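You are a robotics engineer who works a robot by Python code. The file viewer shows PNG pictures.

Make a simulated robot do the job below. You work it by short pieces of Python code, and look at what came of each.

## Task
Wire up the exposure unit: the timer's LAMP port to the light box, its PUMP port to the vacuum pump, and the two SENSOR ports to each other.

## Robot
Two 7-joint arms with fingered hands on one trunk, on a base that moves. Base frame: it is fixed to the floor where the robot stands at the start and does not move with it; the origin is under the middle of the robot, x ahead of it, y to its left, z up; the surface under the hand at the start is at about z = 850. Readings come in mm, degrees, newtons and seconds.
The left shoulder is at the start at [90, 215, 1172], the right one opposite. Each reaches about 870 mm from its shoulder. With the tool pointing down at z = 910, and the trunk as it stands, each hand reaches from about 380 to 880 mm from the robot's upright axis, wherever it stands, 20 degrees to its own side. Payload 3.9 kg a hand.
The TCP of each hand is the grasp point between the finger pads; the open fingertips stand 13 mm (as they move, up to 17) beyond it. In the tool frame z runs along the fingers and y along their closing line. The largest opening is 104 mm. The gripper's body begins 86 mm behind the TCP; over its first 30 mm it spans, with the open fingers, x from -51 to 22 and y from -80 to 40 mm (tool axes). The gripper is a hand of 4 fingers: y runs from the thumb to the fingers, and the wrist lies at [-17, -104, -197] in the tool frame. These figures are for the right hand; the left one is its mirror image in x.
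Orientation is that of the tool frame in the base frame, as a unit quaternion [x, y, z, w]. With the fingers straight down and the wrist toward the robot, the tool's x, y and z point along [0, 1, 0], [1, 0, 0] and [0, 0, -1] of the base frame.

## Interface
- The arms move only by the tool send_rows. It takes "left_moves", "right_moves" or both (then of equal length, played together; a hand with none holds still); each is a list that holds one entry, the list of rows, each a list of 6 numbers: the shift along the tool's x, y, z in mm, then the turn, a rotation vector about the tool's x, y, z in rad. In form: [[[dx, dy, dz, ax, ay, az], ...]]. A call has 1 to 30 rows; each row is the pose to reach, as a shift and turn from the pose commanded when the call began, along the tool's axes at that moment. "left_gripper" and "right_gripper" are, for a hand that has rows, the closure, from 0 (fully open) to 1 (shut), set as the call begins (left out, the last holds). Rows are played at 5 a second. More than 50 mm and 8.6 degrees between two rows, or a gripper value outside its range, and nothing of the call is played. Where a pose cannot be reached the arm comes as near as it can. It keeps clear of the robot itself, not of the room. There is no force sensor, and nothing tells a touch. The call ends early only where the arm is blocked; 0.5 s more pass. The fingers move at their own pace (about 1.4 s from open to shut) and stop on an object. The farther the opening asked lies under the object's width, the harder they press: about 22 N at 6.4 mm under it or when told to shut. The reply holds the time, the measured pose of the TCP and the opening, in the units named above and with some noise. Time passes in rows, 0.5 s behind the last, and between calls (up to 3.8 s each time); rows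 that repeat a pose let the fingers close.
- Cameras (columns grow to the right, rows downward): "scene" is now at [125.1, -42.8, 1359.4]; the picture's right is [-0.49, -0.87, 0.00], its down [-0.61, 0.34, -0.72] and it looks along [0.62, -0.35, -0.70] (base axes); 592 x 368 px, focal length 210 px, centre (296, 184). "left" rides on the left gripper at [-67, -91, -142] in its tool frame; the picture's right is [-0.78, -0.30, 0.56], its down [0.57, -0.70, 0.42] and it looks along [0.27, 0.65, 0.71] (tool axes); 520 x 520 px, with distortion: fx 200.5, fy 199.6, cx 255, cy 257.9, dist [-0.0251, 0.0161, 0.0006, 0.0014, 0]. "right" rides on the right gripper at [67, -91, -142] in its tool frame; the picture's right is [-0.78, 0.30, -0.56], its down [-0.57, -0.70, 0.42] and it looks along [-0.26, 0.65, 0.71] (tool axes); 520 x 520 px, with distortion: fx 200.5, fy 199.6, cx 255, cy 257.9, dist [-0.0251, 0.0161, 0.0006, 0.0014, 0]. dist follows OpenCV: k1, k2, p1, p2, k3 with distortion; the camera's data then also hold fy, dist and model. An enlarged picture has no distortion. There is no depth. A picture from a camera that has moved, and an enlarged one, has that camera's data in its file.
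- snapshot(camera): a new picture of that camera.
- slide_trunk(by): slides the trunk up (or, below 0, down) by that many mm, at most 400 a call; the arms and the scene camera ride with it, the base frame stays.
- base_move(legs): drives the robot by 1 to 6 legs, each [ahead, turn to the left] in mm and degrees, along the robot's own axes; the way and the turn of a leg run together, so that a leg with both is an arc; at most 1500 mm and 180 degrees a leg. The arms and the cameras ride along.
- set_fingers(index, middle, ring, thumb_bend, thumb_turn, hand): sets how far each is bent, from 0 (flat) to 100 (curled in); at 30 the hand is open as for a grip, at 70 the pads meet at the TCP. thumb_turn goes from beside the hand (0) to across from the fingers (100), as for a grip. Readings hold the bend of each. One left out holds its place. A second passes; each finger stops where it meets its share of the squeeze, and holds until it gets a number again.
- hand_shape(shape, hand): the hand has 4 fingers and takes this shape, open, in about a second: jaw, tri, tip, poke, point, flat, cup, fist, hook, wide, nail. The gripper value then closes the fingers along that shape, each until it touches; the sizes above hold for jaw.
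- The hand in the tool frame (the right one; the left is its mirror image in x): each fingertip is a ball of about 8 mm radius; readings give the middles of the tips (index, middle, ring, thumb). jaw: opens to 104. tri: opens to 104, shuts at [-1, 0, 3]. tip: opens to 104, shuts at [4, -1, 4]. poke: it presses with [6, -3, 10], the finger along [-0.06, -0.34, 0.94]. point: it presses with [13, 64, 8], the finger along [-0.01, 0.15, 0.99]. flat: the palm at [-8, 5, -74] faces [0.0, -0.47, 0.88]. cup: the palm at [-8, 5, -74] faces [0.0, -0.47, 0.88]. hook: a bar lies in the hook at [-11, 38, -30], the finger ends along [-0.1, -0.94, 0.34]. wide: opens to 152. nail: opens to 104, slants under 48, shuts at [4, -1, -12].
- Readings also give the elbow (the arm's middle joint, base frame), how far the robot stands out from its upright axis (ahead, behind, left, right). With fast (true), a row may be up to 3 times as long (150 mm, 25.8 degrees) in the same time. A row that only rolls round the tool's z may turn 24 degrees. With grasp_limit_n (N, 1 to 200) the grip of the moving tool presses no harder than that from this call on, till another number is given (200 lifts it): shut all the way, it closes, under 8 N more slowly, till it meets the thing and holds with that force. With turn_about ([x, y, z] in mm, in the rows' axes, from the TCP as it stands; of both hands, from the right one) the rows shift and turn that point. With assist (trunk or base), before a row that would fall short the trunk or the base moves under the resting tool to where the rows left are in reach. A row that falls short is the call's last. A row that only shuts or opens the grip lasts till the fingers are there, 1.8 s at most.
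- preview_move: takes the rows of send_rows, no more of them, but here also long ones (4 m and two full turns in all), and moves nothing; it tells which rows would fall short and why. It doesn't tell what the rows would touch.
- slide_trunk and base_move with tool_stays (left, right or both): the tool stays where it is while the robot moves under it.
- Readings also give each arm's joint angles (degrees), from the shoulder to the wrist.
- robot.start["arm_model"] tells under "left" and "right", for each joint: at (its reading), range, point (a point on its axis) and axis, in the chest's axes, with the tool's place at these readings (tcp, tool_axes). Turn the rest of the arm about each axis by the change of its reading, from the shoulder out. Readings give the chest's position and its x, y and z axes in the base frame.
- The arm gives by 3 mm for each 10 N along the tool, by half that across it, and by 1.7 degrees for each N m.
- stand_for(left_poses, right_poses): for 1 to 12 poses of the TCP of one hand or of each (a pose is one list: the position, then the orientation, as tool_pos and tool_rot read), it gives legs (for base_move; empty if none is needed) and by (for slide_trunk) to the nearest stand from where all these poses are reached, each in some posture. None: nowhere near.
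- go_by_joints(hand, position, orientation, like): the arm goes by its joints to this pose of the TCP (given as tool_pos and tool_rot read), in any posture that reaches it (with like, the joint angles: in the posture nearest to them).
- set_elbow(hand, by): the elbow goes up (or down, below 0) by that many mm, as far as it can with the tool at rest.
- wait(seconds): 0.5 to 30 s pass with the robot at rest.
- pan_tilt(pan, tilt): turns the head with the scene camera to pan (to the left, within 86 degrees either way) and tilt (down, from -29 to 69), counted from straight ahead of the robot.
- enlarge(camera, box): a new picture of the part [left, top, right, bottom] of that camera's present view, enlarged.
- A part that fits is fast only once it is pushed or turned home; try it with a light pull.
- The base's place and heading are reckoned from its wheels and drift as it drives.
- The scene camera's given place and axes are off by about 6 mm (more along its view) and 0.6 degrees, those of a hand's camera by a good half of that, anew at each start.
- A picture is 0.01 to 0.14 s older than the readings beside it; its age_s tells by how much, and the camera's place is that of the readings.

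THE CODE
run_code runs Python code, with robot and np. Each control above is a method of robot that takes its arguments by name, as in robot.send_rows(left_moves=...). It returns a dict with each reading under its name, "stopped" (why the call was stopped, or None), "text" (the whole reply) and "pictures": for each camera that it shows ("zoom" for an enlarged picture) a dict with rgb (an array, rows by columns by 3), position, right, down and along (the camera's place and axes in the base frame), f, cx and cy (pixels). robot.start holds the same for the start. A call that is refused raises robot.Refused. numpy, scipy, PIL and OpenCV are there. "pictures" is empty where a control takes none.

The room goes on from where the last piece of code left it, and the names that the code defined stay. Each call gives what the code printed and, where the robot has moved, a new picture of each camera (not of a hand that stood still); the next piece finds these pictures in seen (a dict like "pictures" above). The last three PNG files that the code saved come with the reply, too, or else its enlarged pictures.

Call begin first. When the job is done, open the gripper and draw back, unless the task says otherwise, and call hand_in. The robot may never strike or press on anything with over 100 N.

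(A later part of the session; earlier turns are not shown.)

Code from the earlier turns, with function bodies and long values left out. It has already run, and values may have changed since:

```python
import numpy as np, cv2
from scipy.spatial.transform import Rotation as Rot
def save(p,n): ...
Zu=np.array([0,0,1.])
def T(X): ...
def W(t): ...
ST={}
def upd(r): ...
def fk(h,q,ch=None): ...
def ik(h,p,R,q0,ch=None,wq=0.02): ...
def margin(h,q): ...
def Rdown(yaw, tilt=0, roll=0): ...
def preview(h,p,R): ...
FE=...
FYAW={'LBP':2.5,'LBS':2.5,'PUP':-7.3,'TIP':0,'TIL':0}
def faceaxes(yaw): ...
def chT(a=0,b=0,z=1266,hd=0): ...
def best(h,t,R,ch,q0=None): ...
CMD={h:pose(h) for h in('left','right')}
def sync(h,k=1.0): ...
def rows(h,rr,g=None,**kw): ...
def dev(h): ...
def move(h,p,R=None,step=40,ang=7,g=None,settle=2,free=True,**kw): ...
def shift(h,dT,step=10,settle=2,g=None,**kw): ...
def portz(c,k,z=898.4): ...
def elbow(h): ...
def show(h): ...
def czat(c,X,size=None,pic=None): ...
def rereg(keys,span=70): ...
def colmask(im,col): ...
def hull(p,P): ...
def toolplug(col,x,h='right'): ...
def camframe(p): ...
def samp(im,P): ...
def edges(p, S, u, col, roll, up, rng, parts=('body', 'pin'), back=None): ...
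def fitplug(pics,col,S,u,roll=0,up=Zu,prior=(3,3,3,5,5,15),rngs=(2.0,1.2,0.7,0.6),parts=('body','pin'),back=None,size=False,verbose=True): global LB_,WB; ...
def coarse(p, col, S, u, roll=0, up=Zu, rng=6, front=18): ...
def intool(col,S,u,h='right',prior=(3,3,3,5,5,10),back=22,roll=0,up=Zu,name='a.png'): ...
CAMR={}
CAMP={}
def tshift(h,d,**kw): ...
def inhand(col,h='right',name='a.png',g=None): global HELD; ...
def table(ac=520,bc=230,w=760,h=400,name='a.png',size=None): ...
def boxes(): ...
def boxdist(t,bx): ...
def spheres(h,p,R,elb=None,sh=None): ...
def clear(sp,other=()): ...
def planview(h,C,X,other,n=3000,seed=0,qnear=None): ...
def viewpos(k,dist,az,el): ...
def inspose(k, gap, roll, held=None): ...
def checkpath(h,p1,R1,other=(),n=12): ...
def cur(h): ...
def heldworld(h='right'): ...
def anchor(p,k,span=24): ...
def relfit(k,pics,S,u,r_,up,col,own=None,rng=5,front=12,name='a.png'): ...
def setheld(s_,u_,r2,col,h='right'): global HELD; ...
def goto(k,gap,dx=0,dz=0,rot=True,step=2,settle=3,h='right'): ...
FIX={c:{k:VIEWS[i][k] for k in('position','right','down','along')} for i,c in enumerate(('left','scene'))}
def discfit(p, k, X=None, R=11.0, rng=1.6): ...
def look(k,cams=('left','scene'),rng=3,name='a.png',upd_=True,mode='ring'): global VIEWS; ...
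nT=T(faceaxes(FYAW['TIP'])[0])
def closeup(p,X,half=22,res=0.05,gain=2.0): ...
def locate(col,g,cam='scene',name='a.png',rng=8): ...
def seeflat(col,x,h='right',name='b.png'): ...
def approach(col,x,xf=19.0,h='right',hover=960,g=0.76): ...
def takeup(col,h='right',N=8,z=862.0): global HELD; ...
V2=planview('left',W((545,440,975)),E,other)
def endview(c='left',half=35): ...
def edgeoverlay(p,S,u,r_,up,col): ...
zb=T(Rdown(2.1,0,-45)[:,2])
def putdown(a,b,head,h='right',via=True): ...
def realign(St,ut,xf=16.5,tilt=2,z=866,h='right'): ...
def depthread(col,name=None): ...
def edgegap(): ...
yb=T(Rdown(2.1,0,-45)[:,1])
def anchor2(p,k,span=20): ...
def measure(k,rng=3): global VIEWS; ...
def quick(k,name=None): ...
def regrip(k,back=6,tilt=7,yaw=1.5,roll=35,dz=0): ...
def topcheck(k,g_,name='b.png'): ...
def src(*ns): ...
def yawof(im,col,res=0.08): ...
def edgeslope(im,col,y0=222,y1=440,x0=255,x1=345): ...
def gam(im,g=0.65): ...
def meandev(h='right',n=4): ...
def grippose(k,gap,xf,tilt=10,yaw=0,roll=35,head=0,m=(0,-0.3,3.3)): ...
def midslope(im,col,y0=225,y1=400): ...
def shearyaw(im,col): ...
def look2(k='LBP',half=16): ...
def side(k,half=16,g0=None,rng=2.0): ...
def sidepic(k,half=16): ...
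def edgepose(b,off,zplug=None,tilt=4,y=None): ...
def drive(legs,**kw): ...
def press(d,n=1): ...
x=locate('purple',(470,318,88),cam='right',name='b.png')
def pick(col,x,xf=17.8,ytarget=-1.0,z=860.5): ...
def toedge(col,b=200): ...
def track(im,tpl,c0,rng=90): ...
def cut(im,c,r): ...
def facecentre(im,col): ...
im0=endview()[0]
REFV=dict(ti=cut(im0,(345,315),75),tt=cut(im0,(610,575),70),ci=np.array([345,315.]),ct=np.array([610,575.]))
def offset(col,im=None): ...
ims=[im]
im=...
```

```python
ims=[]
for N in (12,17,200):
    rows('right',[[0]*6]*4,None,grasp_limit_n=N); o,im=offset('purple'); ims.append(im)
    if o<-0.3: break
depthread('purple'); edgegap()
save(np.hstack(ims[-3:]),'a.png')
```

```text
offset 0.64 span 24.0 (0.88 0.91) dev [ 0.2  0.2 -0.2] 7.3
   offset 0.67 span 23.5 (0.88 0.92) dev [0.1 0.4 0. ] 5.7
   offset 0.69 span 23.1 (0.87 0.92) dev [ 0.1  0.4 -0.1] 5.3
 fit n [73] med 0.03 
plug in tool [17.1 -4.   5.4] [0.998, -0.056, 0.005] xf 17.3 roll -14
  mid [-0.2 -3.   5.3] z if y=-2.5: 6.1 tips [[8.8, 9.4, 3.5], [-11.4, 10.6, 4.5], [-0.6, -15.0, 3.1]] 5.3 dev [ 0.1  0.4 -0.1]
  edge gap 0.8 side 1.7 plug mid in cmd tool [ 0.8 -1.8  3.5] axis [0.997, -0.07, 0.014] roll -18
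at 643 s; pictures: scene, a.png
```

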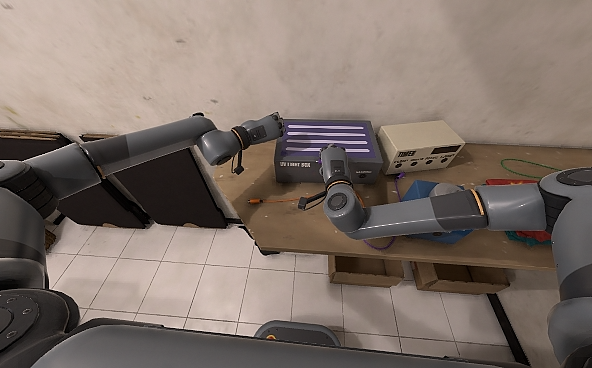

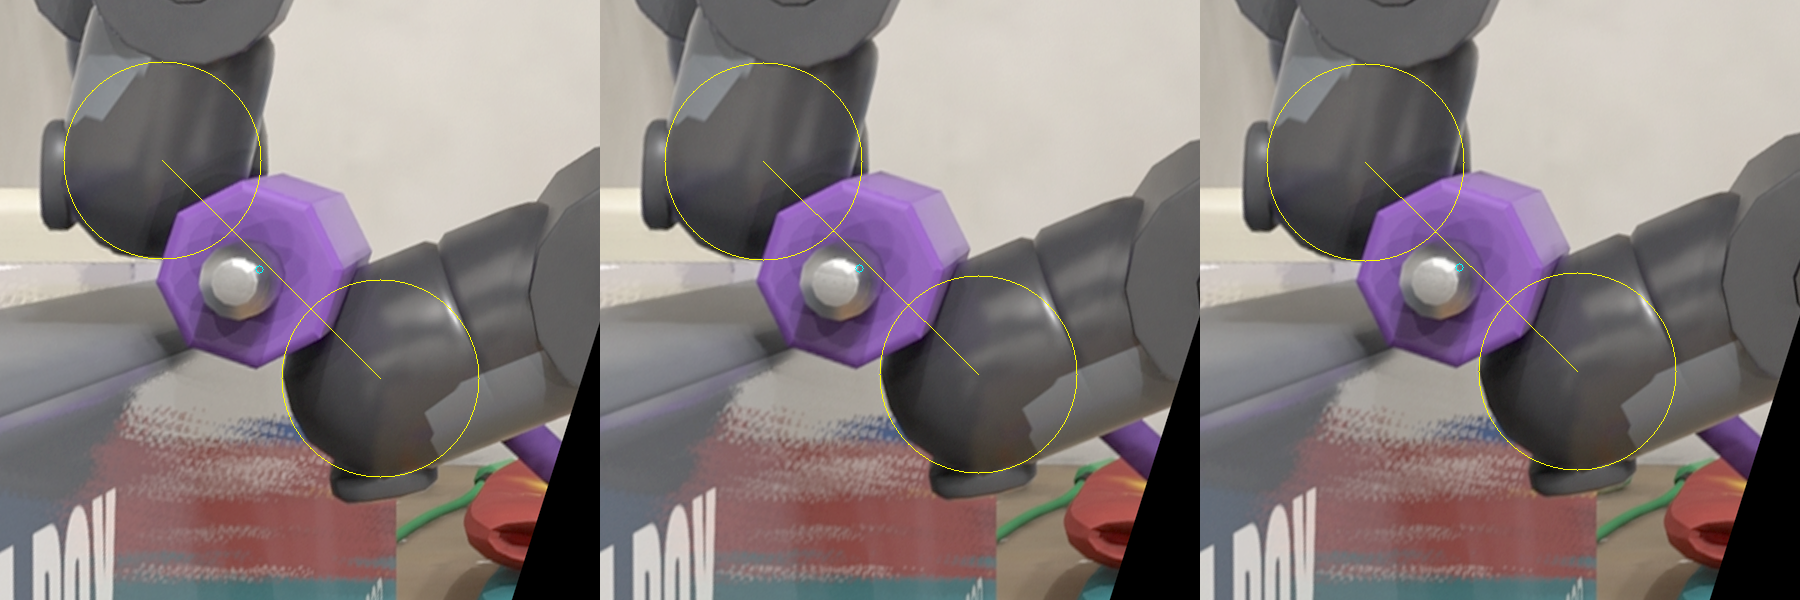

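```python
HELD=(np.array([17.3,-3.3,3.8]),np.array([0.997,-0.065,0.012])/np.linalg.norm([0.997,-0.065,0.012]),-16.0,'purple')
press(-12); move('right',W((520,170,1010)),None,step=15,settle=1)
for hdg in (-1,-12,-20,-28):
    ch=chT(0.8,254.6,1225,hdg); print('heading',hdg)
    for k in ('TIP','TIL'):
        p,R=inspose(k,-9,35); print('  ',k,T(p),best('right',T(p),R,ch))
    for pitch in (25,45):
        R=Rdown(-35,0,-(90-pitch)+0); print('   left',pitch,best('left',(740,-45,1000),R,ch))
p,R=inspose('TIP',-9,35); print([ (T(c).round().tolist(),r) for c,r in spheres('right',p,R)])
```

```text
heading -1
   TIP [632.8 -71.6 900.1] err 0 m 35 q [ 61.  60. -68.  77.  83. -80. 108.] elb [ 288. -170. 1193.]
   TIL [ 669.9 -237.7  900.1] err 14 m 19 q [ 69.  44. -73.  21.  91. -78.  69.] elb [ 340.  -98. 1187.]
   left 25 err 10 m 5 q [ 71. -18. -60.  21.  91.  31. -33.] elb [ 305.  305. 1129.]
   left 45 err 5 m 0 q [  85.  -12. -121.   11.  -40.  -12.  172.] elb [ 328.  320. 1158.]
heading -12
   TIP [632.8 -71.6 900.1] err 0 m 34 q [ 72.  40. -75.  59.  84. -81. 102.] elb [ 282. -135. 1188.]
   TIL [ 669.9 -237.7  900.1] err 41 m 19 q [ 75.  32. -78.  21.  90. -75.  73.] elb [ 303.  -98. 1189.]
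   left 25 err 0 m 12 q [  61.    4.  -59.   29. -101.  -33.  160.] elb [ 365.  352. 1092.]
   left 45 err 0 m 31 q [ 61.   8. -60.  44. -42. -21. 103.] elb [ 372.  367. 1094.]
heading -20
   TIP [632.8 -71.6 900.1] err 0 m 34 q [ 80.  19. -81.  36.  90. -79.  92.] elb [ 282.  -75. 1192.]
   TIL [ 669.9 -237.7  900.1] err 63 m 19 q [ 78.  23. -80.  21.  90. -73.  75.] elb [ 273.  -95. 1191.]
   left 25 err 0 m 25 q [ 52.  18. -55.  46. -91. -33. 147.] elb [ 390.  378. 1067.]
   left 45 err 0 m 41 q [ 51.  18. -52.  59. -36. -26.  89.] elb [ 388.  380. 1064.]
heading -28
   TIP [632.8 -71.6 900.1] err 21 m 19 q [ 84.   3. -82.  21.  90. -77.  87.] elb [ 259.  -32. 1189.]
   TIL [ 669.9 -237.7  900.1] err 88 m 19 q [ 81.  15. -83.  21.  90. -70.  76.] elb [ 243.  -90. 1192.]
   left 25 err 0 m 33 q [ 43.  28. -49.  58. -86. -35. 139.] elb [ 406.  392. 1051.]
   left 45 err 0 m 51 q [ 43.  28. -47.  70. -32. -31.  86.] elb [ 408.  392. 1052.]
[([630.0, -97.0, 926.0], 45), ([628.0, -107.0, 968.0], 52), ([626.0, -105.0, 1025.0], 45), ([626.0, -103.0, 1075.0], 45), ([626.0, -100.0, 1122.0], 62), ([705.0, -65.0, 1077.0], 32), ([675.0, -84.0, 1075.0], 25)]
at 646 s; pictures: scene, right
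```

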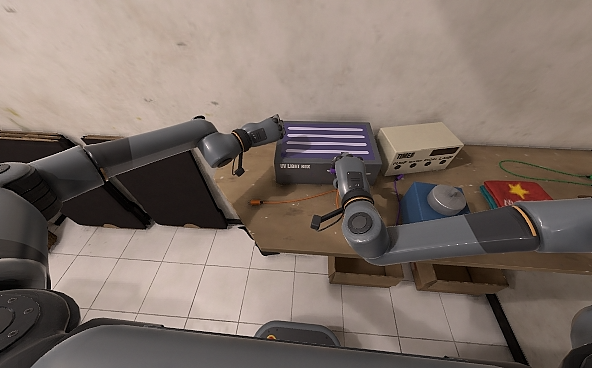

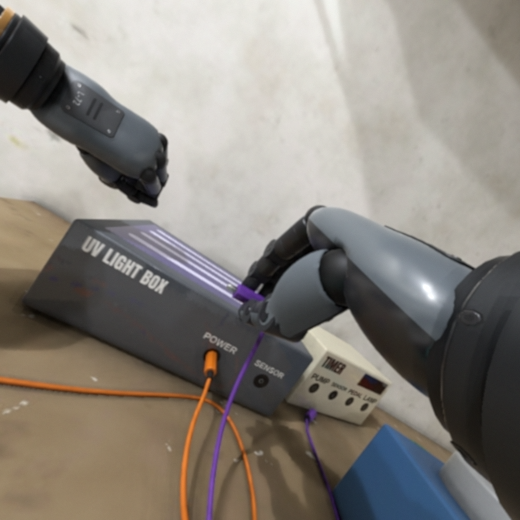

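```python
move('left',CMD['left'][0]+W((-60,120,90)),None,step=35,settle=0)
move('right',W((490,200,1030)),Rdown(-30,2,-10),step=20,ang=4,settle=1)
drive([[0,-14]])
upd(robot.pan_tilt(pan=5,tilt=50))
rereg(['s1','s2','s3','s4','s5','s7','s6','LBS','s10','s9']); show('right'); show('left')
for k in ('TIP','TIS','TIL'): print(k,portz('scene',k),portz('right',k))
```

```text
[99.2, 234.3, -37.0] [   1.4  255.2 1226.7]
s1 0 [ 20.8 -23.    0. ]; s2 0.49 [0.5 1.4 0. ]; s3 0.53 [15.   6.3  0. ]; s4 1.0 [0.4 1.4 0. ]; s7 0 [-23. -13.   0.]; s6 0.95 [0.4 1.4 0. ]; LBS 0 [-16.3  28.    0. ]; s10 1.0 [0.7 1.1 0. ]; s9 0.42 [-19.7 -16.9   0. ]; 
rot -0.02 res [0.1 0.1 0.3]
chest [   0.9  254.1 1226.7] heading -14.7
right T [ 463.2   85.9 1031.7] x [0.689, 0.724, 0.03] z [0.149, -0.101, -0.984] w 4.9 q [68.9, 44.6, -76.2, 131.9, 35.1, -115.2, 121.4] elb [ 244.9 -169.6 1185.1]
left T [ 666.2  315.3 1113.9] x [0.375, 0.206, 0.904] z [0.882, -0.381, -0.279] w 0.2 q [61.7, 95.8, -72.6, 106.4, -136.8, -23.7, 166.7] elb [ 286.2  691.  1287.4]
TIP (0.35, array([643. , -57.3, 898.4])) (0.93, array([647. , -62.2, 898.4]))
TIS (0.91, array([ 661.4, -119.5,  898.4])) (0.88, array([ 659.3, -117.8,  898.4]))
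TIL (0.9, array([ 686. , -229.9,  898.4])) (0.8, array([ 683.9, -228.2,  898.4]))
at 654 s; pictures: scene, right, left, 1632_zoom.png, 1634_zoom.png, 1636_zoom.png
```

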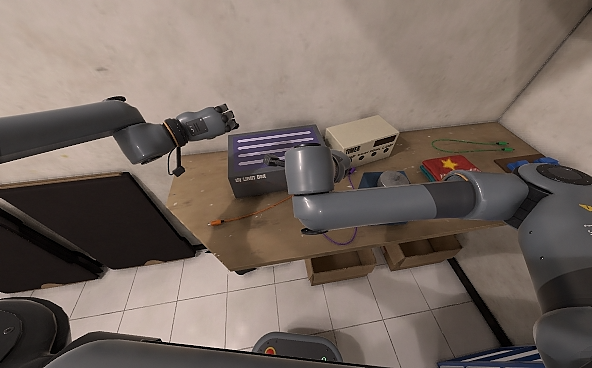

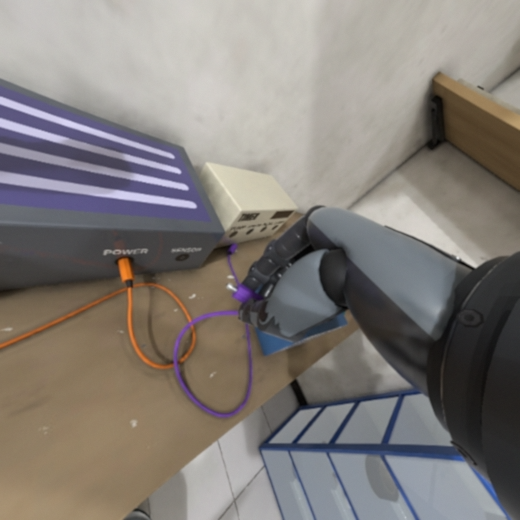

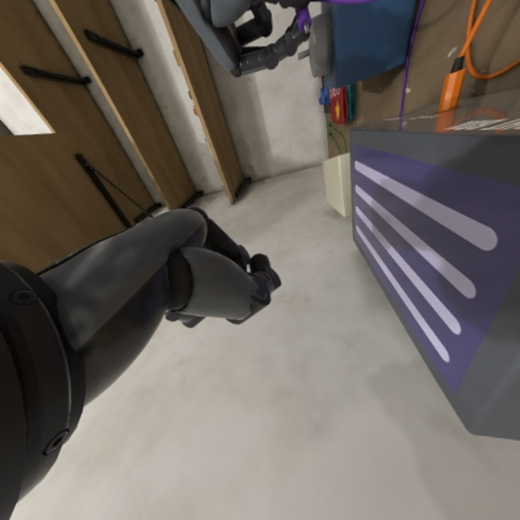

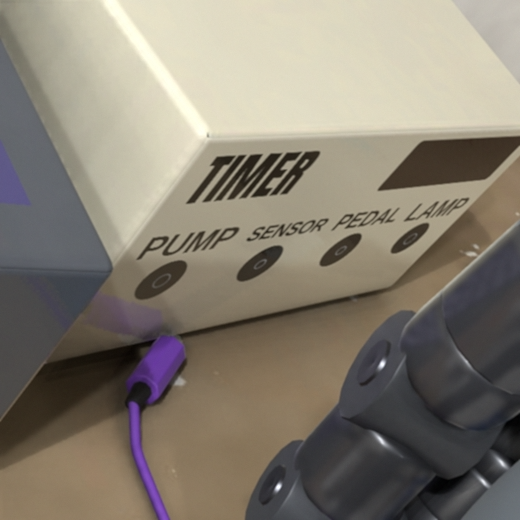

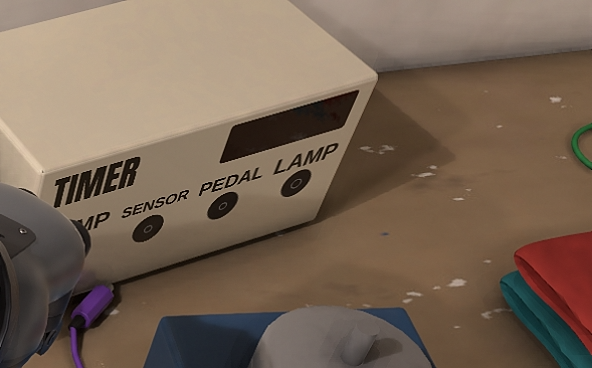

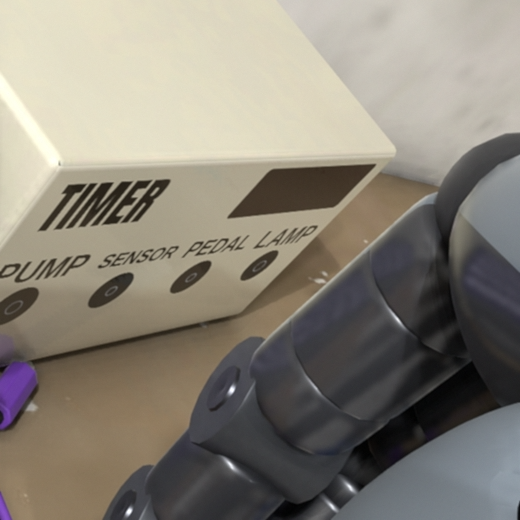

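```python
p,R=inspose('TIP',14,35); print(T(p),checkpath('right',p+Zu*130,R,cur('left')))
move('right',p+Zu*130,R,step=20,ang=5,settle=0)
print(checkpath('right',p,R,cur('left')))
move('right',p+Zu*30,R,step=15,settle=1); move('right',p,R,step=8,settle=3); show('right'); print(dev('right'))
sp=cur('right'); X=W(FE['TIP'])
VL=planview('left',viewpos('TIP',185,30,16),X,sp); VH=planview('left',viewpos('TIP',190,20,48),X,sp)
```

```text
[610.4 -76.6 900.1] [ 46. 148.   2.   0.]
[  1. 321.  17.   0.]
right T [610.9 -76.1 898.9] x [0.986, 0.162, -0.029] z [-0.116, 0.558, -0.822] w 5.0 q [67.4, 39.0, -66.8, 64.7, 76.7, -84.9, 103.4] elb [ 260.  -152.3 1170.3]
(array([ 0.4,  0.4, -0.8]), array([-0.1,  0.1,  0.1]))
1 candidates
  [ 691.4   29.8 1007.2] z [0.96, -0.01, -0.28] y [0.15, -0.82, 0.55] [  21.  -13.   -6.   77. -164.    3.  102.] clear 19 38 elb [226. 345. 971.]
0 candidates
at 662 s; pictures: scene, right
```

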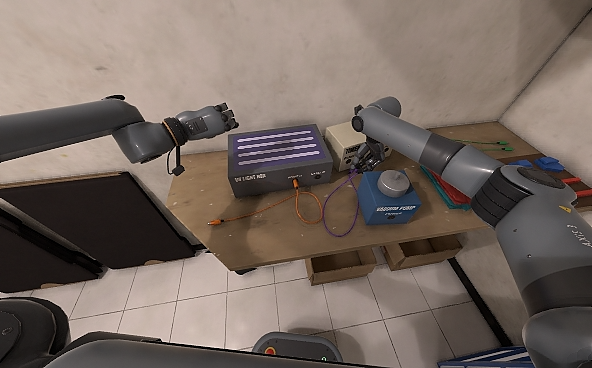

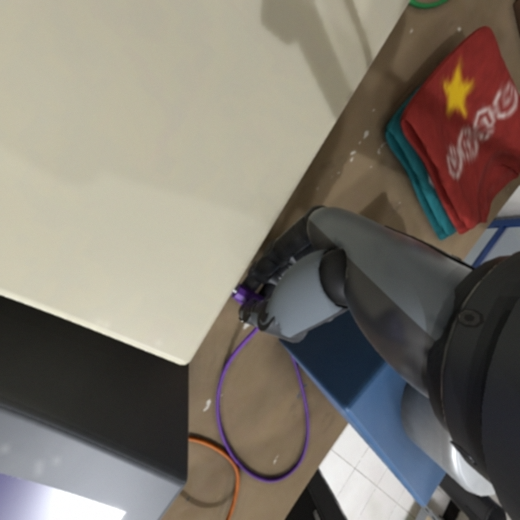

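```python
p=czat('scene',X-W(nT)*12); save(gam(p['rgb'],0.8),'a.png')
for d_,az,el in ((215,30,14),(240,28,14),(230,20,45),(260,15,45),(240,10,40)):
    print(d_,az,el,T(viewpos('TIP',d_,az,el))); v=planview('left',viewpos('TIP',d_,az,el),X,sp,n=4000); globals()['VV_%d_%d'%(d_,az)]=v
```

```text
215 30 14 [507.6  89.3 950.4]
32 candidates
  [ 645.6   14.8 1032. ] z [0.99, -0.1, -0.05] y [-0.08, -0.94, 0.33] [ 61.  32. -85.  82. -56. -49.  58.] clear 32 37 elb [ 407.  464. 1116.]
  [ 639.6   -5.2 1020.4] z [0.86, -0.45, -0.23] y [-0.21, -0.73, 0.65] [  37.   23.  -41.   78. -138.  -10.  132.] clear 26 31 elb [ 340.  474. 1022.]
  [ 645.    16.9 1034.8] z [1.0, -0.04, -0.0] y [-0.04, -0.96, 0.26] [ 52.  29. -74.  81. -59. -46.  44.] clear 32 36 elb [ 386.  462. 1077.]
240 28 14 [497.2 112.6 956.5]
117 candidates
  [ 624.8   15.5 1031. ] z [0.97, -0.24, -0.09] y [-0.21, -0.93, 0.3] [ 64.  39. -89.  87. -59. -43.  65.] clear 36 42 elb [ 414.  487. 1143.]
  [ 602.9   -0.4 1042.1] z [0.91, -0.42, -0.03] y [-0.38, -0.86, 0.35] [ 51.  37. -69.  85. -90. -27.  81.] clear 48 33 elb [ 388.  503. 1091.]
  [ 624.9   17.7 1033.6] z [0.98, -0.19, -0.04] y [-0.18, -0.96, 0.24] [ 55.  36. -78.  87. -60. -40.  50.] clear 37 42 elb [ 395.  490. 1099.]
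230 20 45 [ 561.2   72.9 1061. ]
75 candidates
  [ 719.2   19.4 1002.4] z [0.49, -0.27, -0.83] y [0.51, -0.69, 0.52] [ 100.   32. -126.   71.  -23.  -21.  143.] clear 29 35 elb [ 428.  408. 1293.]
  [541.9  -1.3 901.7] z [0.51, -0.46, -0.73] y [-0.57, 0.45, -0.68] [ 81.  17. -82.  59. -94.  71.  32.] clear 24 34 elb [ 417.  354. 1193.]
  [530.5  -9.8 907.8] z [0.41, -0.63, -0.65] y [-0.42, 0.51, -0.75] [ 85.  23. -90.  67. -87.  60.  22.] clear 23 60 elb [ 426.  375. 1218.]
260 15 45 [ 563.6   98.8 1082.2]
229 candidates
  [ 717.3   51.7 1008.6] z [0.62, 0.22, -0.76] y [0.22, -0.97, -0.11] [  85.   31.  -78.   59. -115.   43.  159.] clear 33 32 elb [ 433.  413. 1237.]
  [700.   34.6 989.8] z [0.37, -0.06, -0.93] y [0.33, -0.92, 0.19] [ 76.  34. -72.  59. -99.  33. 161.] clear 19 40 elb [ 432.  440. 1200.]
  [ 731.9   67.  1038.3] z [0.77, 0.38, -0.5] y [0.26, -0.92, -0.29] [  90.   29.  -81.   62. -132.   53.  162.] clear 54 33 elb [ 430.  394. 1257.]
240 10 40 [ 578.1  105.6 1052.7]
122 candidates
  [720.2  16.9 996.2] z [0.4, -0.42, -0.81] y [0.38, -0.73, 0.57] [ 59.  30. -56.  57. -85.  13. 141.] clear 22 41 elb [ 408.  457. 1119.]
  [715.8  10.3 995.9] z [0.37, -0.46, -0.81] y [0.36, -0.73, 0.58] [ 56.  27. -50.  56. -81.  17. 131.] clear 21 35 elb [ 401.  448. 1102.]
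  [731.6  39.  995.7] z [0.67, 0.07, -0.74] y [0.15, -0.99, 0.04] [  82.   32.  -78.   58. -116.   31.  157.] clear 20 32 elb [ 433.  423. 1220.]
at 662 s; pictures: a.png
```

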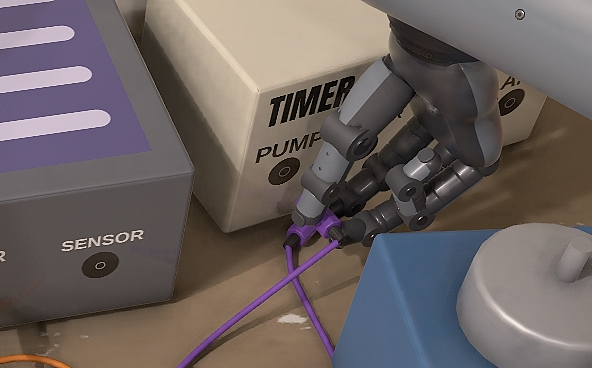

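```python
lo=VV_240_28[1]; hi=VV_240_10[0]
OBSP=[(lo[1],lo[2]),(hi[1],hi[2])]
mid=(hi[1]+W((-40,80,80)),hi[2])
print(checkpath('left',*mid,sp))
move('left',*mid,step=30,settle=0); print(checkpath('left',*OBSP[1],sp))
move('left',*OBSP[1],step=20,settle=3); show('left'); print(checkpath('left',*OBSP[0],sp))
p=czat('left',X-W(nT)*12); save(gam(p['rgb'],0.8),'a.png')
```

```text
[ 97. 108.   0.   1.]
clock: 663.6
left_tool_pos: [687.2, -117.3, 1086.7]
left_tool_rot: [0.932, 0.008, 0.197, 0.306]
left_gripper_width: 0.2
left_shape: fist
left_bend: [100.0, 100.0, 100.0, 84.0, 84.0]
left_fingertips: [[-8.6, -4.9, -55.6], [11.0, -6.8, -55.7], [29.8, -10.2, -61.5], [-20.8, 16.4, -18.3]]
left_joint angles: [91.5, 69.2, -100.9, 93.0, -91.3, -6.8, 173.2]
left_elbow: [585.3, 395.1, 1304.8]
left hand out
[22. 41.  0.  4.]
clock: 665.8
left_tool_pos: [683.8, -175.1, 1046.4]
left_tool_rot: [0.94, 0.032, 0.153, 0.302]
left_gripper_width: 0.2
left_shape: fist
left_bend: [100.0, 100.0, 100.0, 84.0, 84.0]
left_fingertips: [[-8.6, -4.9, -55.6], [11.0, -6.8, -55.7], [29.8, -10.2, -61.5], [-20.8, 16.4, -18.3]]
left_joint angles: [83.4, 56.5, -93.7, 80.9, -89.0, -4.3, 172.4]
left_elbow: [592.1, 344.1, 1261.8]
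left hand out o
left T [ 696.1   95.3 1046.4] x [0.821, 0.504, 0.269] z [0.497, -0.399, -0.771] w 0.2 q [83.4, 56.5, -93.7, 80.9, -89.0, -4.3, 172.4] elb [ 413.5  540.4 1261.8]
[48. 33. 20.  0.]
at 666 s; pictures: scene, left, a.png
```

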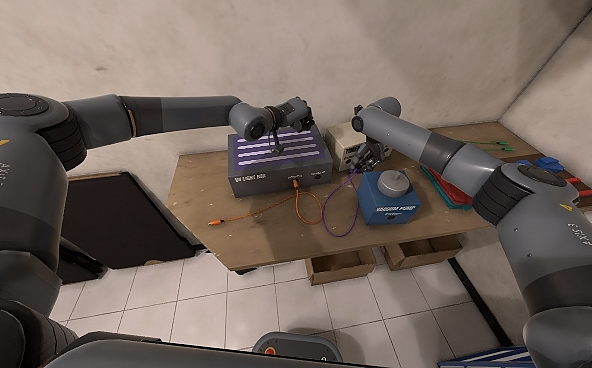

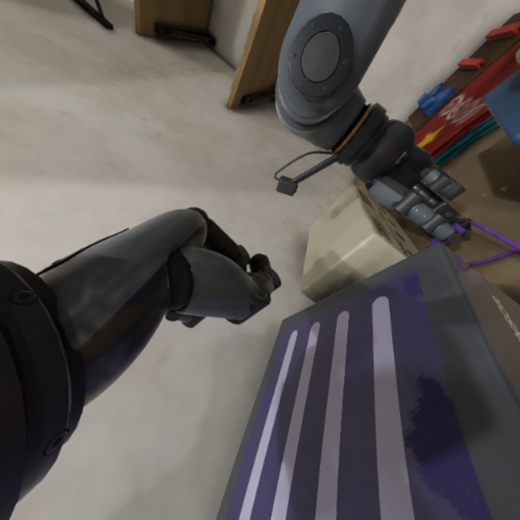

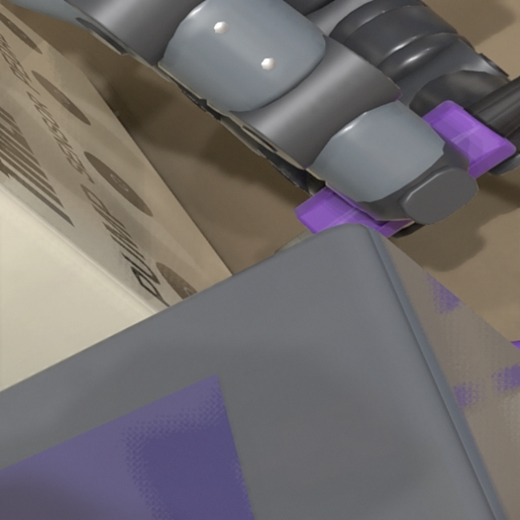

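```python
r=upd(robot.set_elbow(hand='left',by=-150)); sync('left'); show('left')
def rows(h,rr,g=None,**kw):
    a={h+'_moves':[[[float(x) for x in r] for r in rr]]}
    if g is not None: a[h+'_gripper']=float(g)
    r=upd(robot.send_rows(**a,**kw)); p,R=CMD[h]
    CMD[h]=(p+R@np.array(rr[-1][:3],float),R@Rot.from_rotvec(np.array(rr[-1][3:],float)).as_matrix())
    if r['stopped'] or 'short' in r['text']:
        print([l for l in r['text'].split('\n') if 'short' in l or 'reach' in l or 'block' in l],ST[h+'_joint angles']); sync(h)
    return r
def seen_ok(C,X):
    for t in np.linspace(0.12,1,40):
        P=T(X+(C-X)*t)
        if min(boxdist(P,b) for i,b in enumerate(boxes()[:4]) if i!=1)<4: return False
    return True
def plansteady(P,X,other,n=40000,seed=1,zc=974,h='left',qn=None,azr=(8,40),elr=(35,70)):
    # fist's lowest point near P on the timer's top; the camera should see X
    rs=np.random.RandomState(seed); Rs=Rot.random(n,random_state=rs).as_matrix(); out=[]; nn,ex=faceaxes(FYAW['TIP']); sh=fk(h,ST[h+'_joint angles'])[2][1]
    K=np.array([-20.8,16.4,-18.3])
    for R in Rs:
        if R[2,2]>-0.55: continue
        p=P+Zu*9-R@K; C=p+R@CAMP[h]; d=(X-C)/np.linalg.norm(X-C); dc=(R@CAMR[h]).T@d
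        if dc[2]<0.66: continue
        u=255+200*dc[0]/dc[2]; v=258+200*dc[1]/dc[2]
        if not(50<u<480 and 50<v<480) or not(u>325 or v<165): continue
        el=np.degrees(np.arcsin(-d[2])); az=np.degrees(np.arctan2(d@nn,d@ex))
        if not(azr[0]<az<azr[1] and elr[0]<el<elr[1]) or not seen_ok(C,X) or not seen_ok(C,X-nn*25): continue
        s=spheres(h,p,R); c,e=clear(s[2:],other); e=min(e,clear(s[:2],other)[1])
        if c<15 or e<15 or np.linalg.norm(s[4][0]-sh)>625: continue
        q,er=ik(h,p,R,ST[h+'_joint angles'] if qn is None else qn)
        if er>1: continue
        c2,e2=clear(spheres(h,p,R,fk(h,q)[2][3])[2:],other); out.append((min(margin(h,q),25)+min(c2,e2,e,30),p,R,q,c2,min(e,e2),az,el,np.linalg.norm(X-C)))
    out.sort(key=lambda o:-o[0]); print(len(out))
    for o in out[:5]: print(T(o[1]),'z',np.round(T(o[2][:,2]),2).tolist(),'y',np.round(T(o[2][:,1]),2).tolist(),o[3].round(),np.round(o[4:]))
    return out
p,R=inspose('TIP',-9,35); spH=spheres('right',p,R,elbow('right'))
for P in ((735,-30,974),(715,-35,974),(700,-32,974)):
    print(P); SS=plansteady(W(P),X,spH,n=60000); globals()['SS%d'%P[0]]=SS
```

```text
left T [ 696.2   95.3 1046.3] x [0.821, 0.504, 0.269] z [0.497, -0.399, -0.771] w 0.2 q [83.5, 56.5, -93.7, 80.9, -89.1, -4.2, 172.5] elb [ 413.5  540.4 1261.8]
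(735, -30, 974)
80
[743.4  -9.8 959.4] z [0.47, -0.27, -0.84] y [0.7, -0.47, 0.54] [  90.   21. -121.   58.   -2.  -28.  134.] [ 29.  25.  28.  51. 165.]
[735.8 -13.9 955.1] z [0.42, -0.34, -0.84] y [0.84, -0.19, 0.5] [  81.   21. -105.   60.    6.  -40.  127.] [ 23.  28.  38.  59. 168.]
[728.8 -18.4 953.6] z [0.23, -0.47, -0.85] y [0.94, -0.12, 0.31] [  93.   21. -124.   62.   19.  -25.  150.] [ 29.  26.  24.  65. 193.]
[743.1 -12.2 957.5] z [0.41, -0.36, -0.84] y [0.7, -0.46, 0.54] [  89.   22. -122.   54.  -15.  -22.  150.] [ 25.  30.  22.  51. 172.]
[740.9 -11.  957.7] z [0.51, -0.28, -0.81] y [0.75, -0.33, 0.58] [  81.   21. -107.   59.   -1.  -38.  125.] [ 22.  26.  36.  53. 158.]
(715, -35, 974)
84
[708.8 -23.4 953.6] z [0.23, -0.47, -0.85] y [0.94, -0.12, 0.31] [  91.   23. -117.   67.   18.  -31.  144.] [ 29.  29.  36.  62. 197.]
[707.5 -24.  953.7] z [0.2, -0.48, -0.86] y [0.96, -0.1, 0.28] [  92.   23. -118.   67.   21.  -30.  145.] [ 30.  26.  35.  64. 200.]
[723.9 -16.9 957.9] z [0.42, -0.36, -0.84] y [0.68, -0.49, 0.55] [  91.   23. -122.   60.  -13.  -25.  147.] [ 26.  26.  30.  48. 178.]
[723.1 -17.2 957.5] z [0.41, -0.36, -0.84] y [0.7, -0.46, 0.54] [  90.   24. -121.   61.  -11.  -26.  145.] [ 25.  26.  31.  48. 178.]
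[720.9 -18.2 956.2] z [0.38, -0.38, -0.84] y [0.75, -0.4, 0.53] [  89.   24. -120.   62.   -7.  -27.  146.] [ 24.  28.  33.  50. 180.]
(700, -32, 974)
127
[692.5 -21.  953.7] z [0.2, -0.48, -0.86] y [0.96, -0.1, 0.28] [  93.   25. -118.   72.   19.  -32.  147.] [ 30.  31.  40.  60. 206.]
[712.6 -18.4 956.7] z [0.18, -0.48, -0.86] y [0.5, -0.71, 0.5] [ 62.  20. -60.  41. -57.  18. 125.] [ 29.  31.  10.  43. 209.]
[717.9 -18.5 959.9] z [0.29, -0.46, -0.84] y [0.36, -0.76, 0.54] [ 60.  18. -55.  42. -58.  18. 110.] [ 30.  27.  10.  39. 204.]
[715.  -13.  961.8] z [0.48, -0.33, -0.81] y [0.52, -0.64, 0.57] [  91.   26. -121.   61.  -28.  -23.  146.] [ 29.  27.  28.  40. 185.]
[715.7 -19.1 958. ] z [0.24, -0.49, -0.84] y [0.42, -0.73, 0.55] [ 59.  18. -54.  41. -56.  19. 113.] [ 26.  30.   9.  40. 205.]
at 666 s; pictures: scene
```

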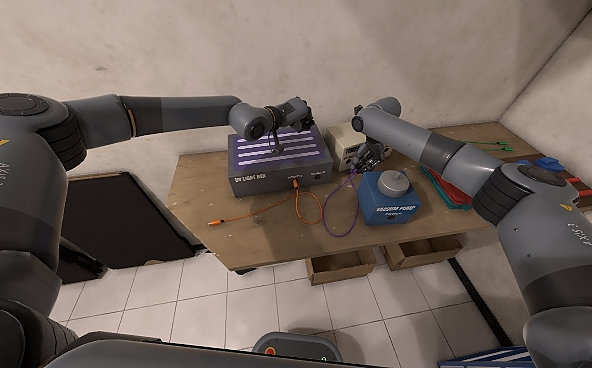

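```python
STD=SS735[0]; hi=(STD[1]+Zu*25,STD[2]); lo=VV_240_28[0]
OBSP=[(lo[1],lo[2]),hi]
print(checkpath('left',hi[0]+Zu*30,hi[1],sp)); print(preview('left',hi[0]+Zu*30,hi[1])[:600])
ok=move('left',hi[0]+Zu*30+W((0,20,0)),hi[1],step=20,ang=5,settle=1)
if ok: move('left',*hi,step=10,settle=3)
show('left'); print(checkpath('left',*OBSP[0],sp)); print(preview('left',*OBSP[0])[:600])
p=czat('left',X-W(nT)*12); save(gam(p['rgb'],0.8),'a.png')
```

```text
[29. 15. 11.  0.]
every row is in reach
left fingertips at the last pose, as now bent (base frame): [[658.0, -268.0, 1059.0], [673.0, -256.0, 1058.0], [685.0, -240.0, 1062.0], [670.0, -306.0, 1038.0]]
left T [741.5 -10.5 985.4] x [0.537, 0.843, 0.029] z [0.473, -0.273, -0.838] w 0.2 q [94.2, 23.5, -122.5, 62.4, 1.5, -28.6, 133.5] elb [ 428.4  371.1 1252.5]
[ 4. 13.  3.  0.]
every row is in reach
left fingertips at the last pose, as now bent (base frame): [[544.0, -187.0, 1027.0], [550.0, -182.0, 1044.0], [552.0, -172.0, 1062.0], [560.0, -229.0, 1017.0]]
at 670 s; pictures: scene, left, a.png
```

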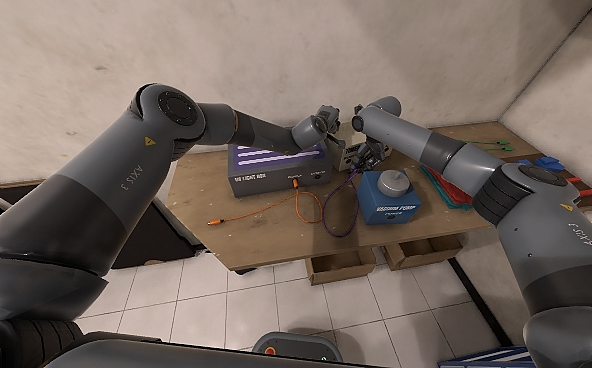

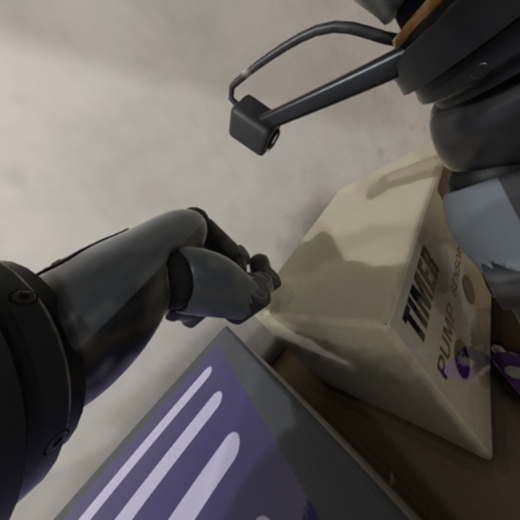

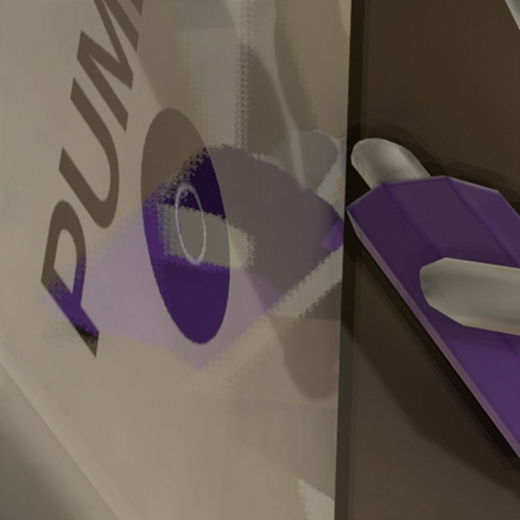

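```python
from scipy.spatial.transform import Slerp
def via(a,b,up=45,off=(0,45,0)):
    R=Slerp([0,1],Rot.from_matrix([a[1],b[1]]))(0.5).as_matrix(); return ((a[0]+b[0])/2+Zu*up+W(off),R)
def gotoview(i,off=(0,45,0),up=45):
    v=via(CMD['left'],OBSP[i],up,off); c1=checkpath('left',*v,cur('right')); ok=move('left',*v,step=25,ang=6,settle=0)
    c2=checkpath('left',*OBSP[i],cur('right')); ok=ok and move('left',*OBSP[i],step=25,ang=6,settle=3); print(c1,c2,ok); return ok
VIEWS=[anchor(czat('left',X-W(nT)*14),'TIP',span=20)]
gotoview(0); show('left')
p=czat('left',X-W(nT)*14); save(gam(p['rgb'],0.8),'b.png')
d=look('TIP',cams=('left',),rng=4,upd_=False)
```

```text
[ 7. 21. 14.  0.] [36. 42. 12.  0.] True
left T [ 624.4   14.9 1030.5] x [0.159, 0.272, 0.949] z [0.966, -0.242, -0.092] w 0.2 q [94.4, 32.9, -124.9, 89.0, -41.2, -61.4, 85.8] elb [ 433.1  416.6 1265.3]
left ring 0.86  fit n [133] med 0.04 
tip: gap 14.09 right 1.95 up -3.05 | axis right -0.4 up -3.4 deg
at 674 s; pictures: scene, left, b.png, a.png
```

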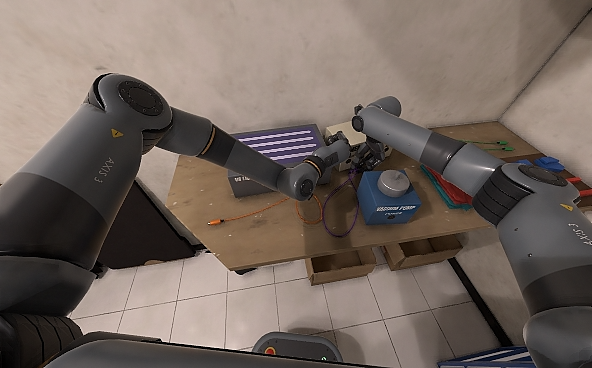

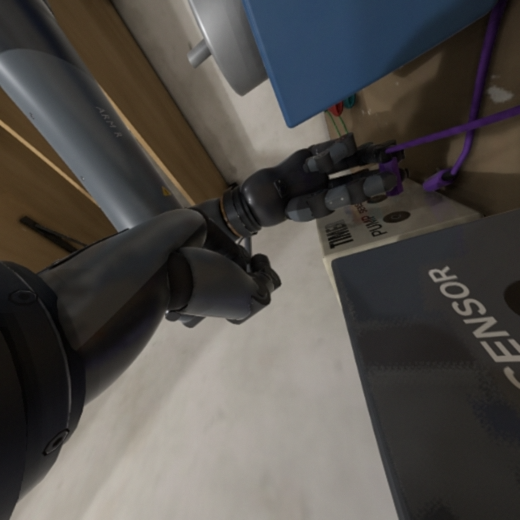

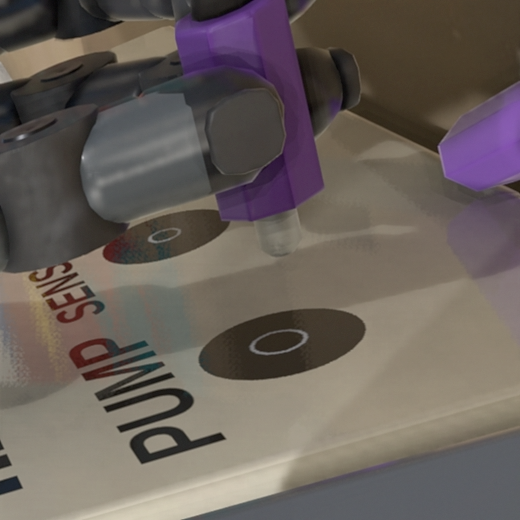

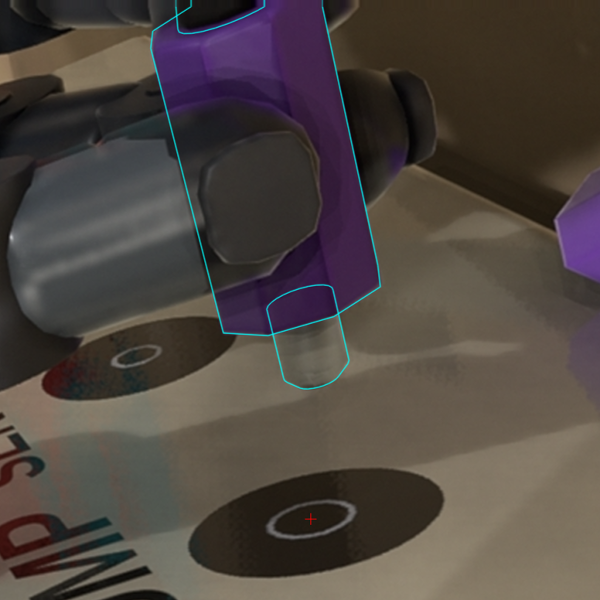

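```python
d=look('TIP',cams=('left',),rng=2); goto('TIP',7,step=2); d=look('TIP',cams=('left',),rng=2)
OBSP[1]=(hi[0]-W(nT)*18+Zu*5,hi[1])
def measure(k,rng=2,first=None):
    global VIEWS
    i=int(np.argmin([np.linalg.norm(CMD['left'][0]-o[0]) for o in OBSP])); S,u,r_,up,col=heldworld(); Q=[None,None]
    Q[i]=anchor2(czat('left',W(FE[k])-u*12),k); gotoview(1-i)
    Q[1-i]=anchor2(czat('left',W(FE[k])-u*12),k); FIX['left']={kk:Q[1-i][kk] for kk in('position','right','down','along')}
    VIEWS=Q; s_,u_,r2,d=relfit(k,Q,S,u,r_,up,col,rng=rng); return s_,u_,r2,d
m=measure('TIP')
```

```text
left ring 0.86  fit n [132] med 0.03 
tip: gap 14.09 right 1.97 up -3.06 | axis right -0.3 up -3.4 deg
left ring 0.82  fit n [142] med 0.04 
tip: gap 7.01 right 0.40 up -0.63 | axis right 1.2 up -0.2 deg
[ring 0.82 disc 120 0.08] [39. 41. 23.  0.] [ 4. 14. 34.  0.] True
[ring 0.51 disc 120 0.11]  fit n [121, 68] med 0.03 
tip: gap 7.81 right -2.92 up 0.45 | axis right 0.5 up -0.0 deg
at 679 s; pictures: scene, right, left, a.png
```

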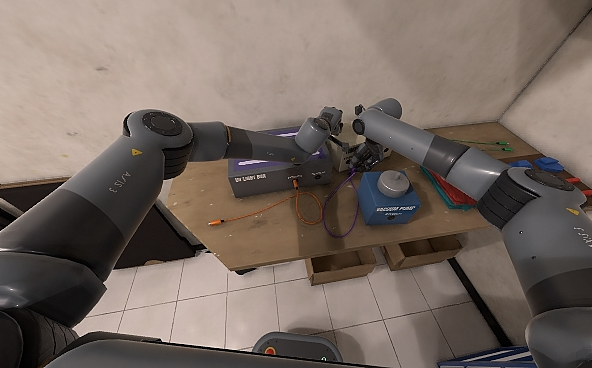

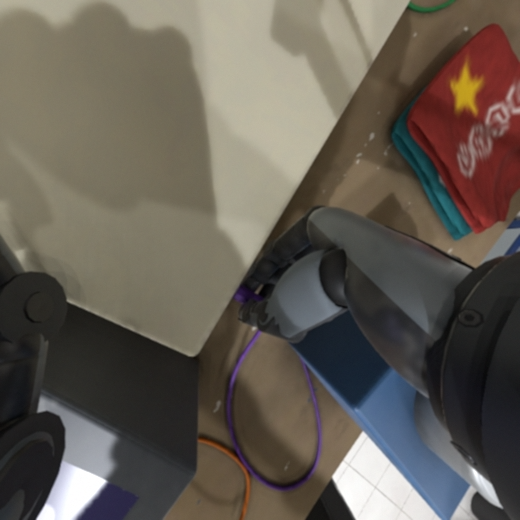

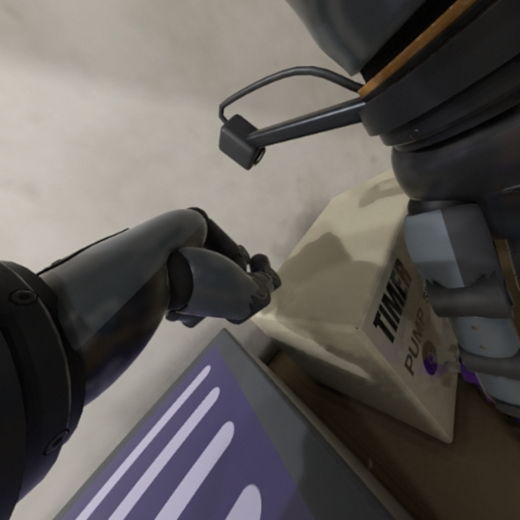

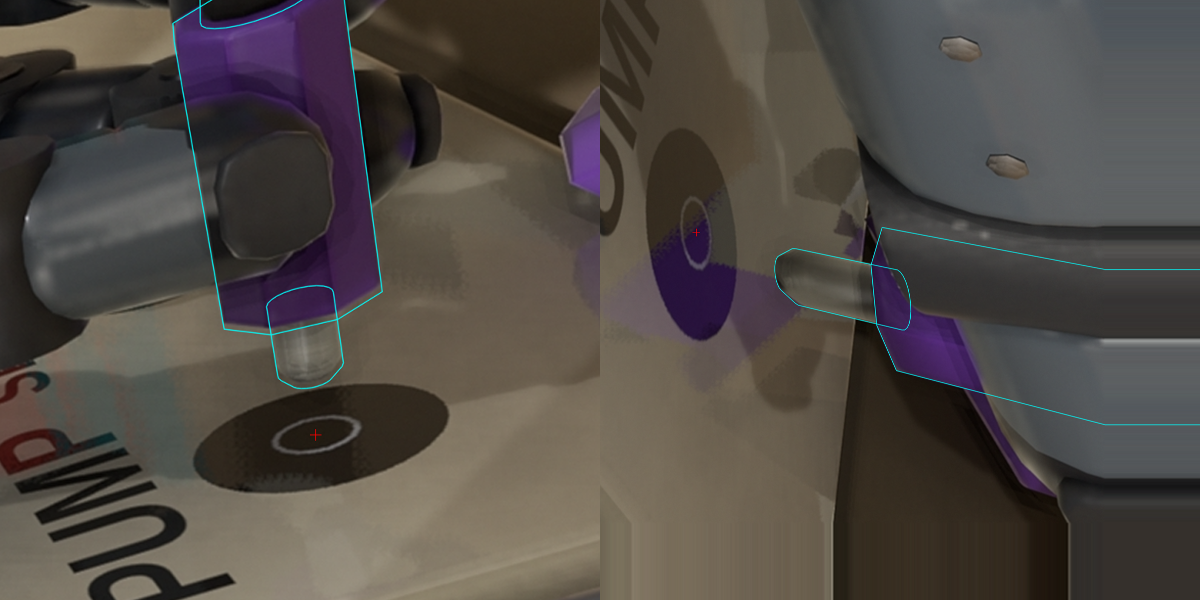

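```python
setheld(*m[:3],'purple'); OBSP[1]=(hi[0]-W(nT)*7+Zu*3,hi[1]); move('left',*OBSP[1],step=10,settle=0)
goto('TIP',3.5,rot=False)
t=topcheck('TIP',12.5,'b.png'); print('yaw',shearyaw(t,'purple'))
m=measure('TIP')
```

```text
yaw 0.6
[ring 0.50 disc 113 0.10] [ 9. 20. 34.  0.] [36. 43. 23.  0.] True
[ring 0.66 disc 111 0.05]  fit n [133, 81] med 0.04 
tip: gap 3.54 right 0.18 up 1.17 | axis right -0.1 up 1.1 deg
at 685 s; pictures: scene, right, left, b.png, a.png
```

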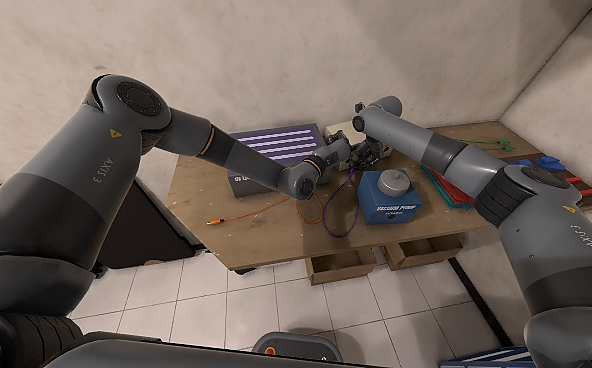

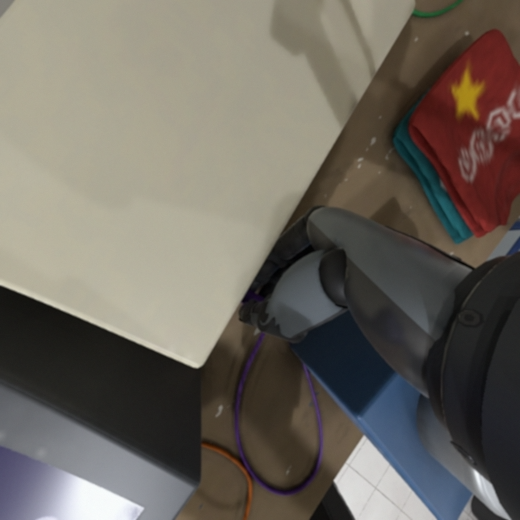

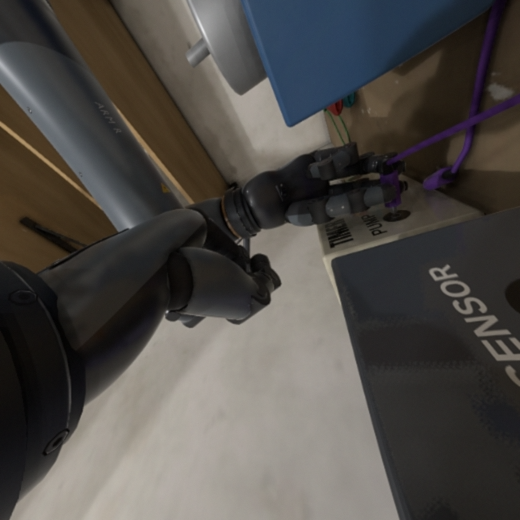

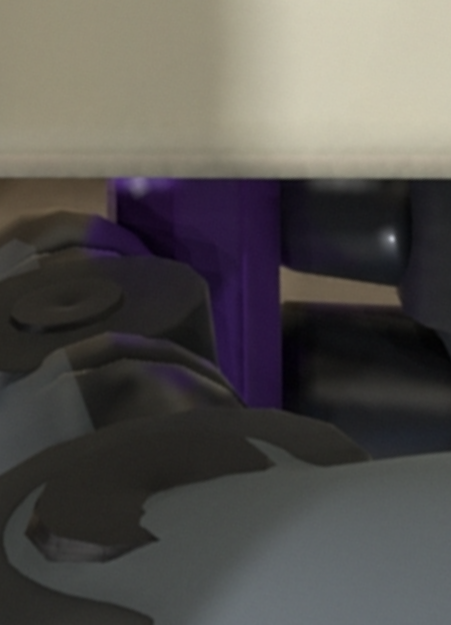

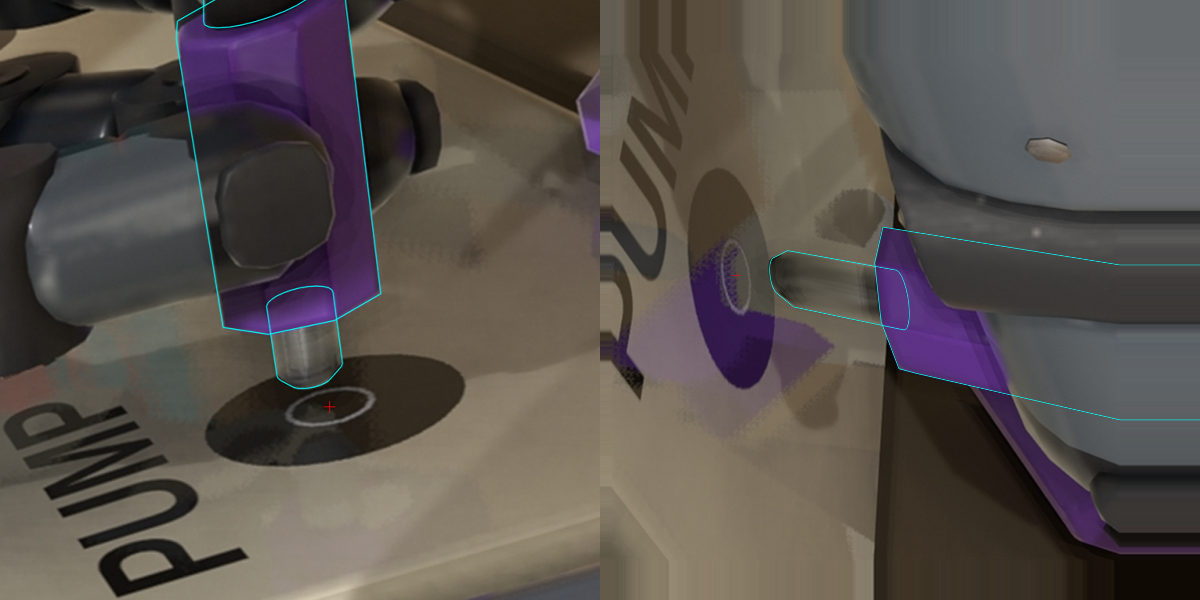

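```python
setheld(*m[:3],'purple'); goto('TIP',1.0)
d=look('TIP',cams=('left',),rng=1.5,mode='disc',upd_=False); print(dev('right'))
```

```text
left disc 110 [0.02, -0.08, 0.0]  fit n [140] med 0.06 
tip: gap 0.72 right 3.73 up -1.81 | axis right 3.0 up -1.7 deg
(array([-0.6, -0.2, -0.4]), array([-0.1, -0.2,  0.2]))
at 687 s; pictures: scene, a.png
```

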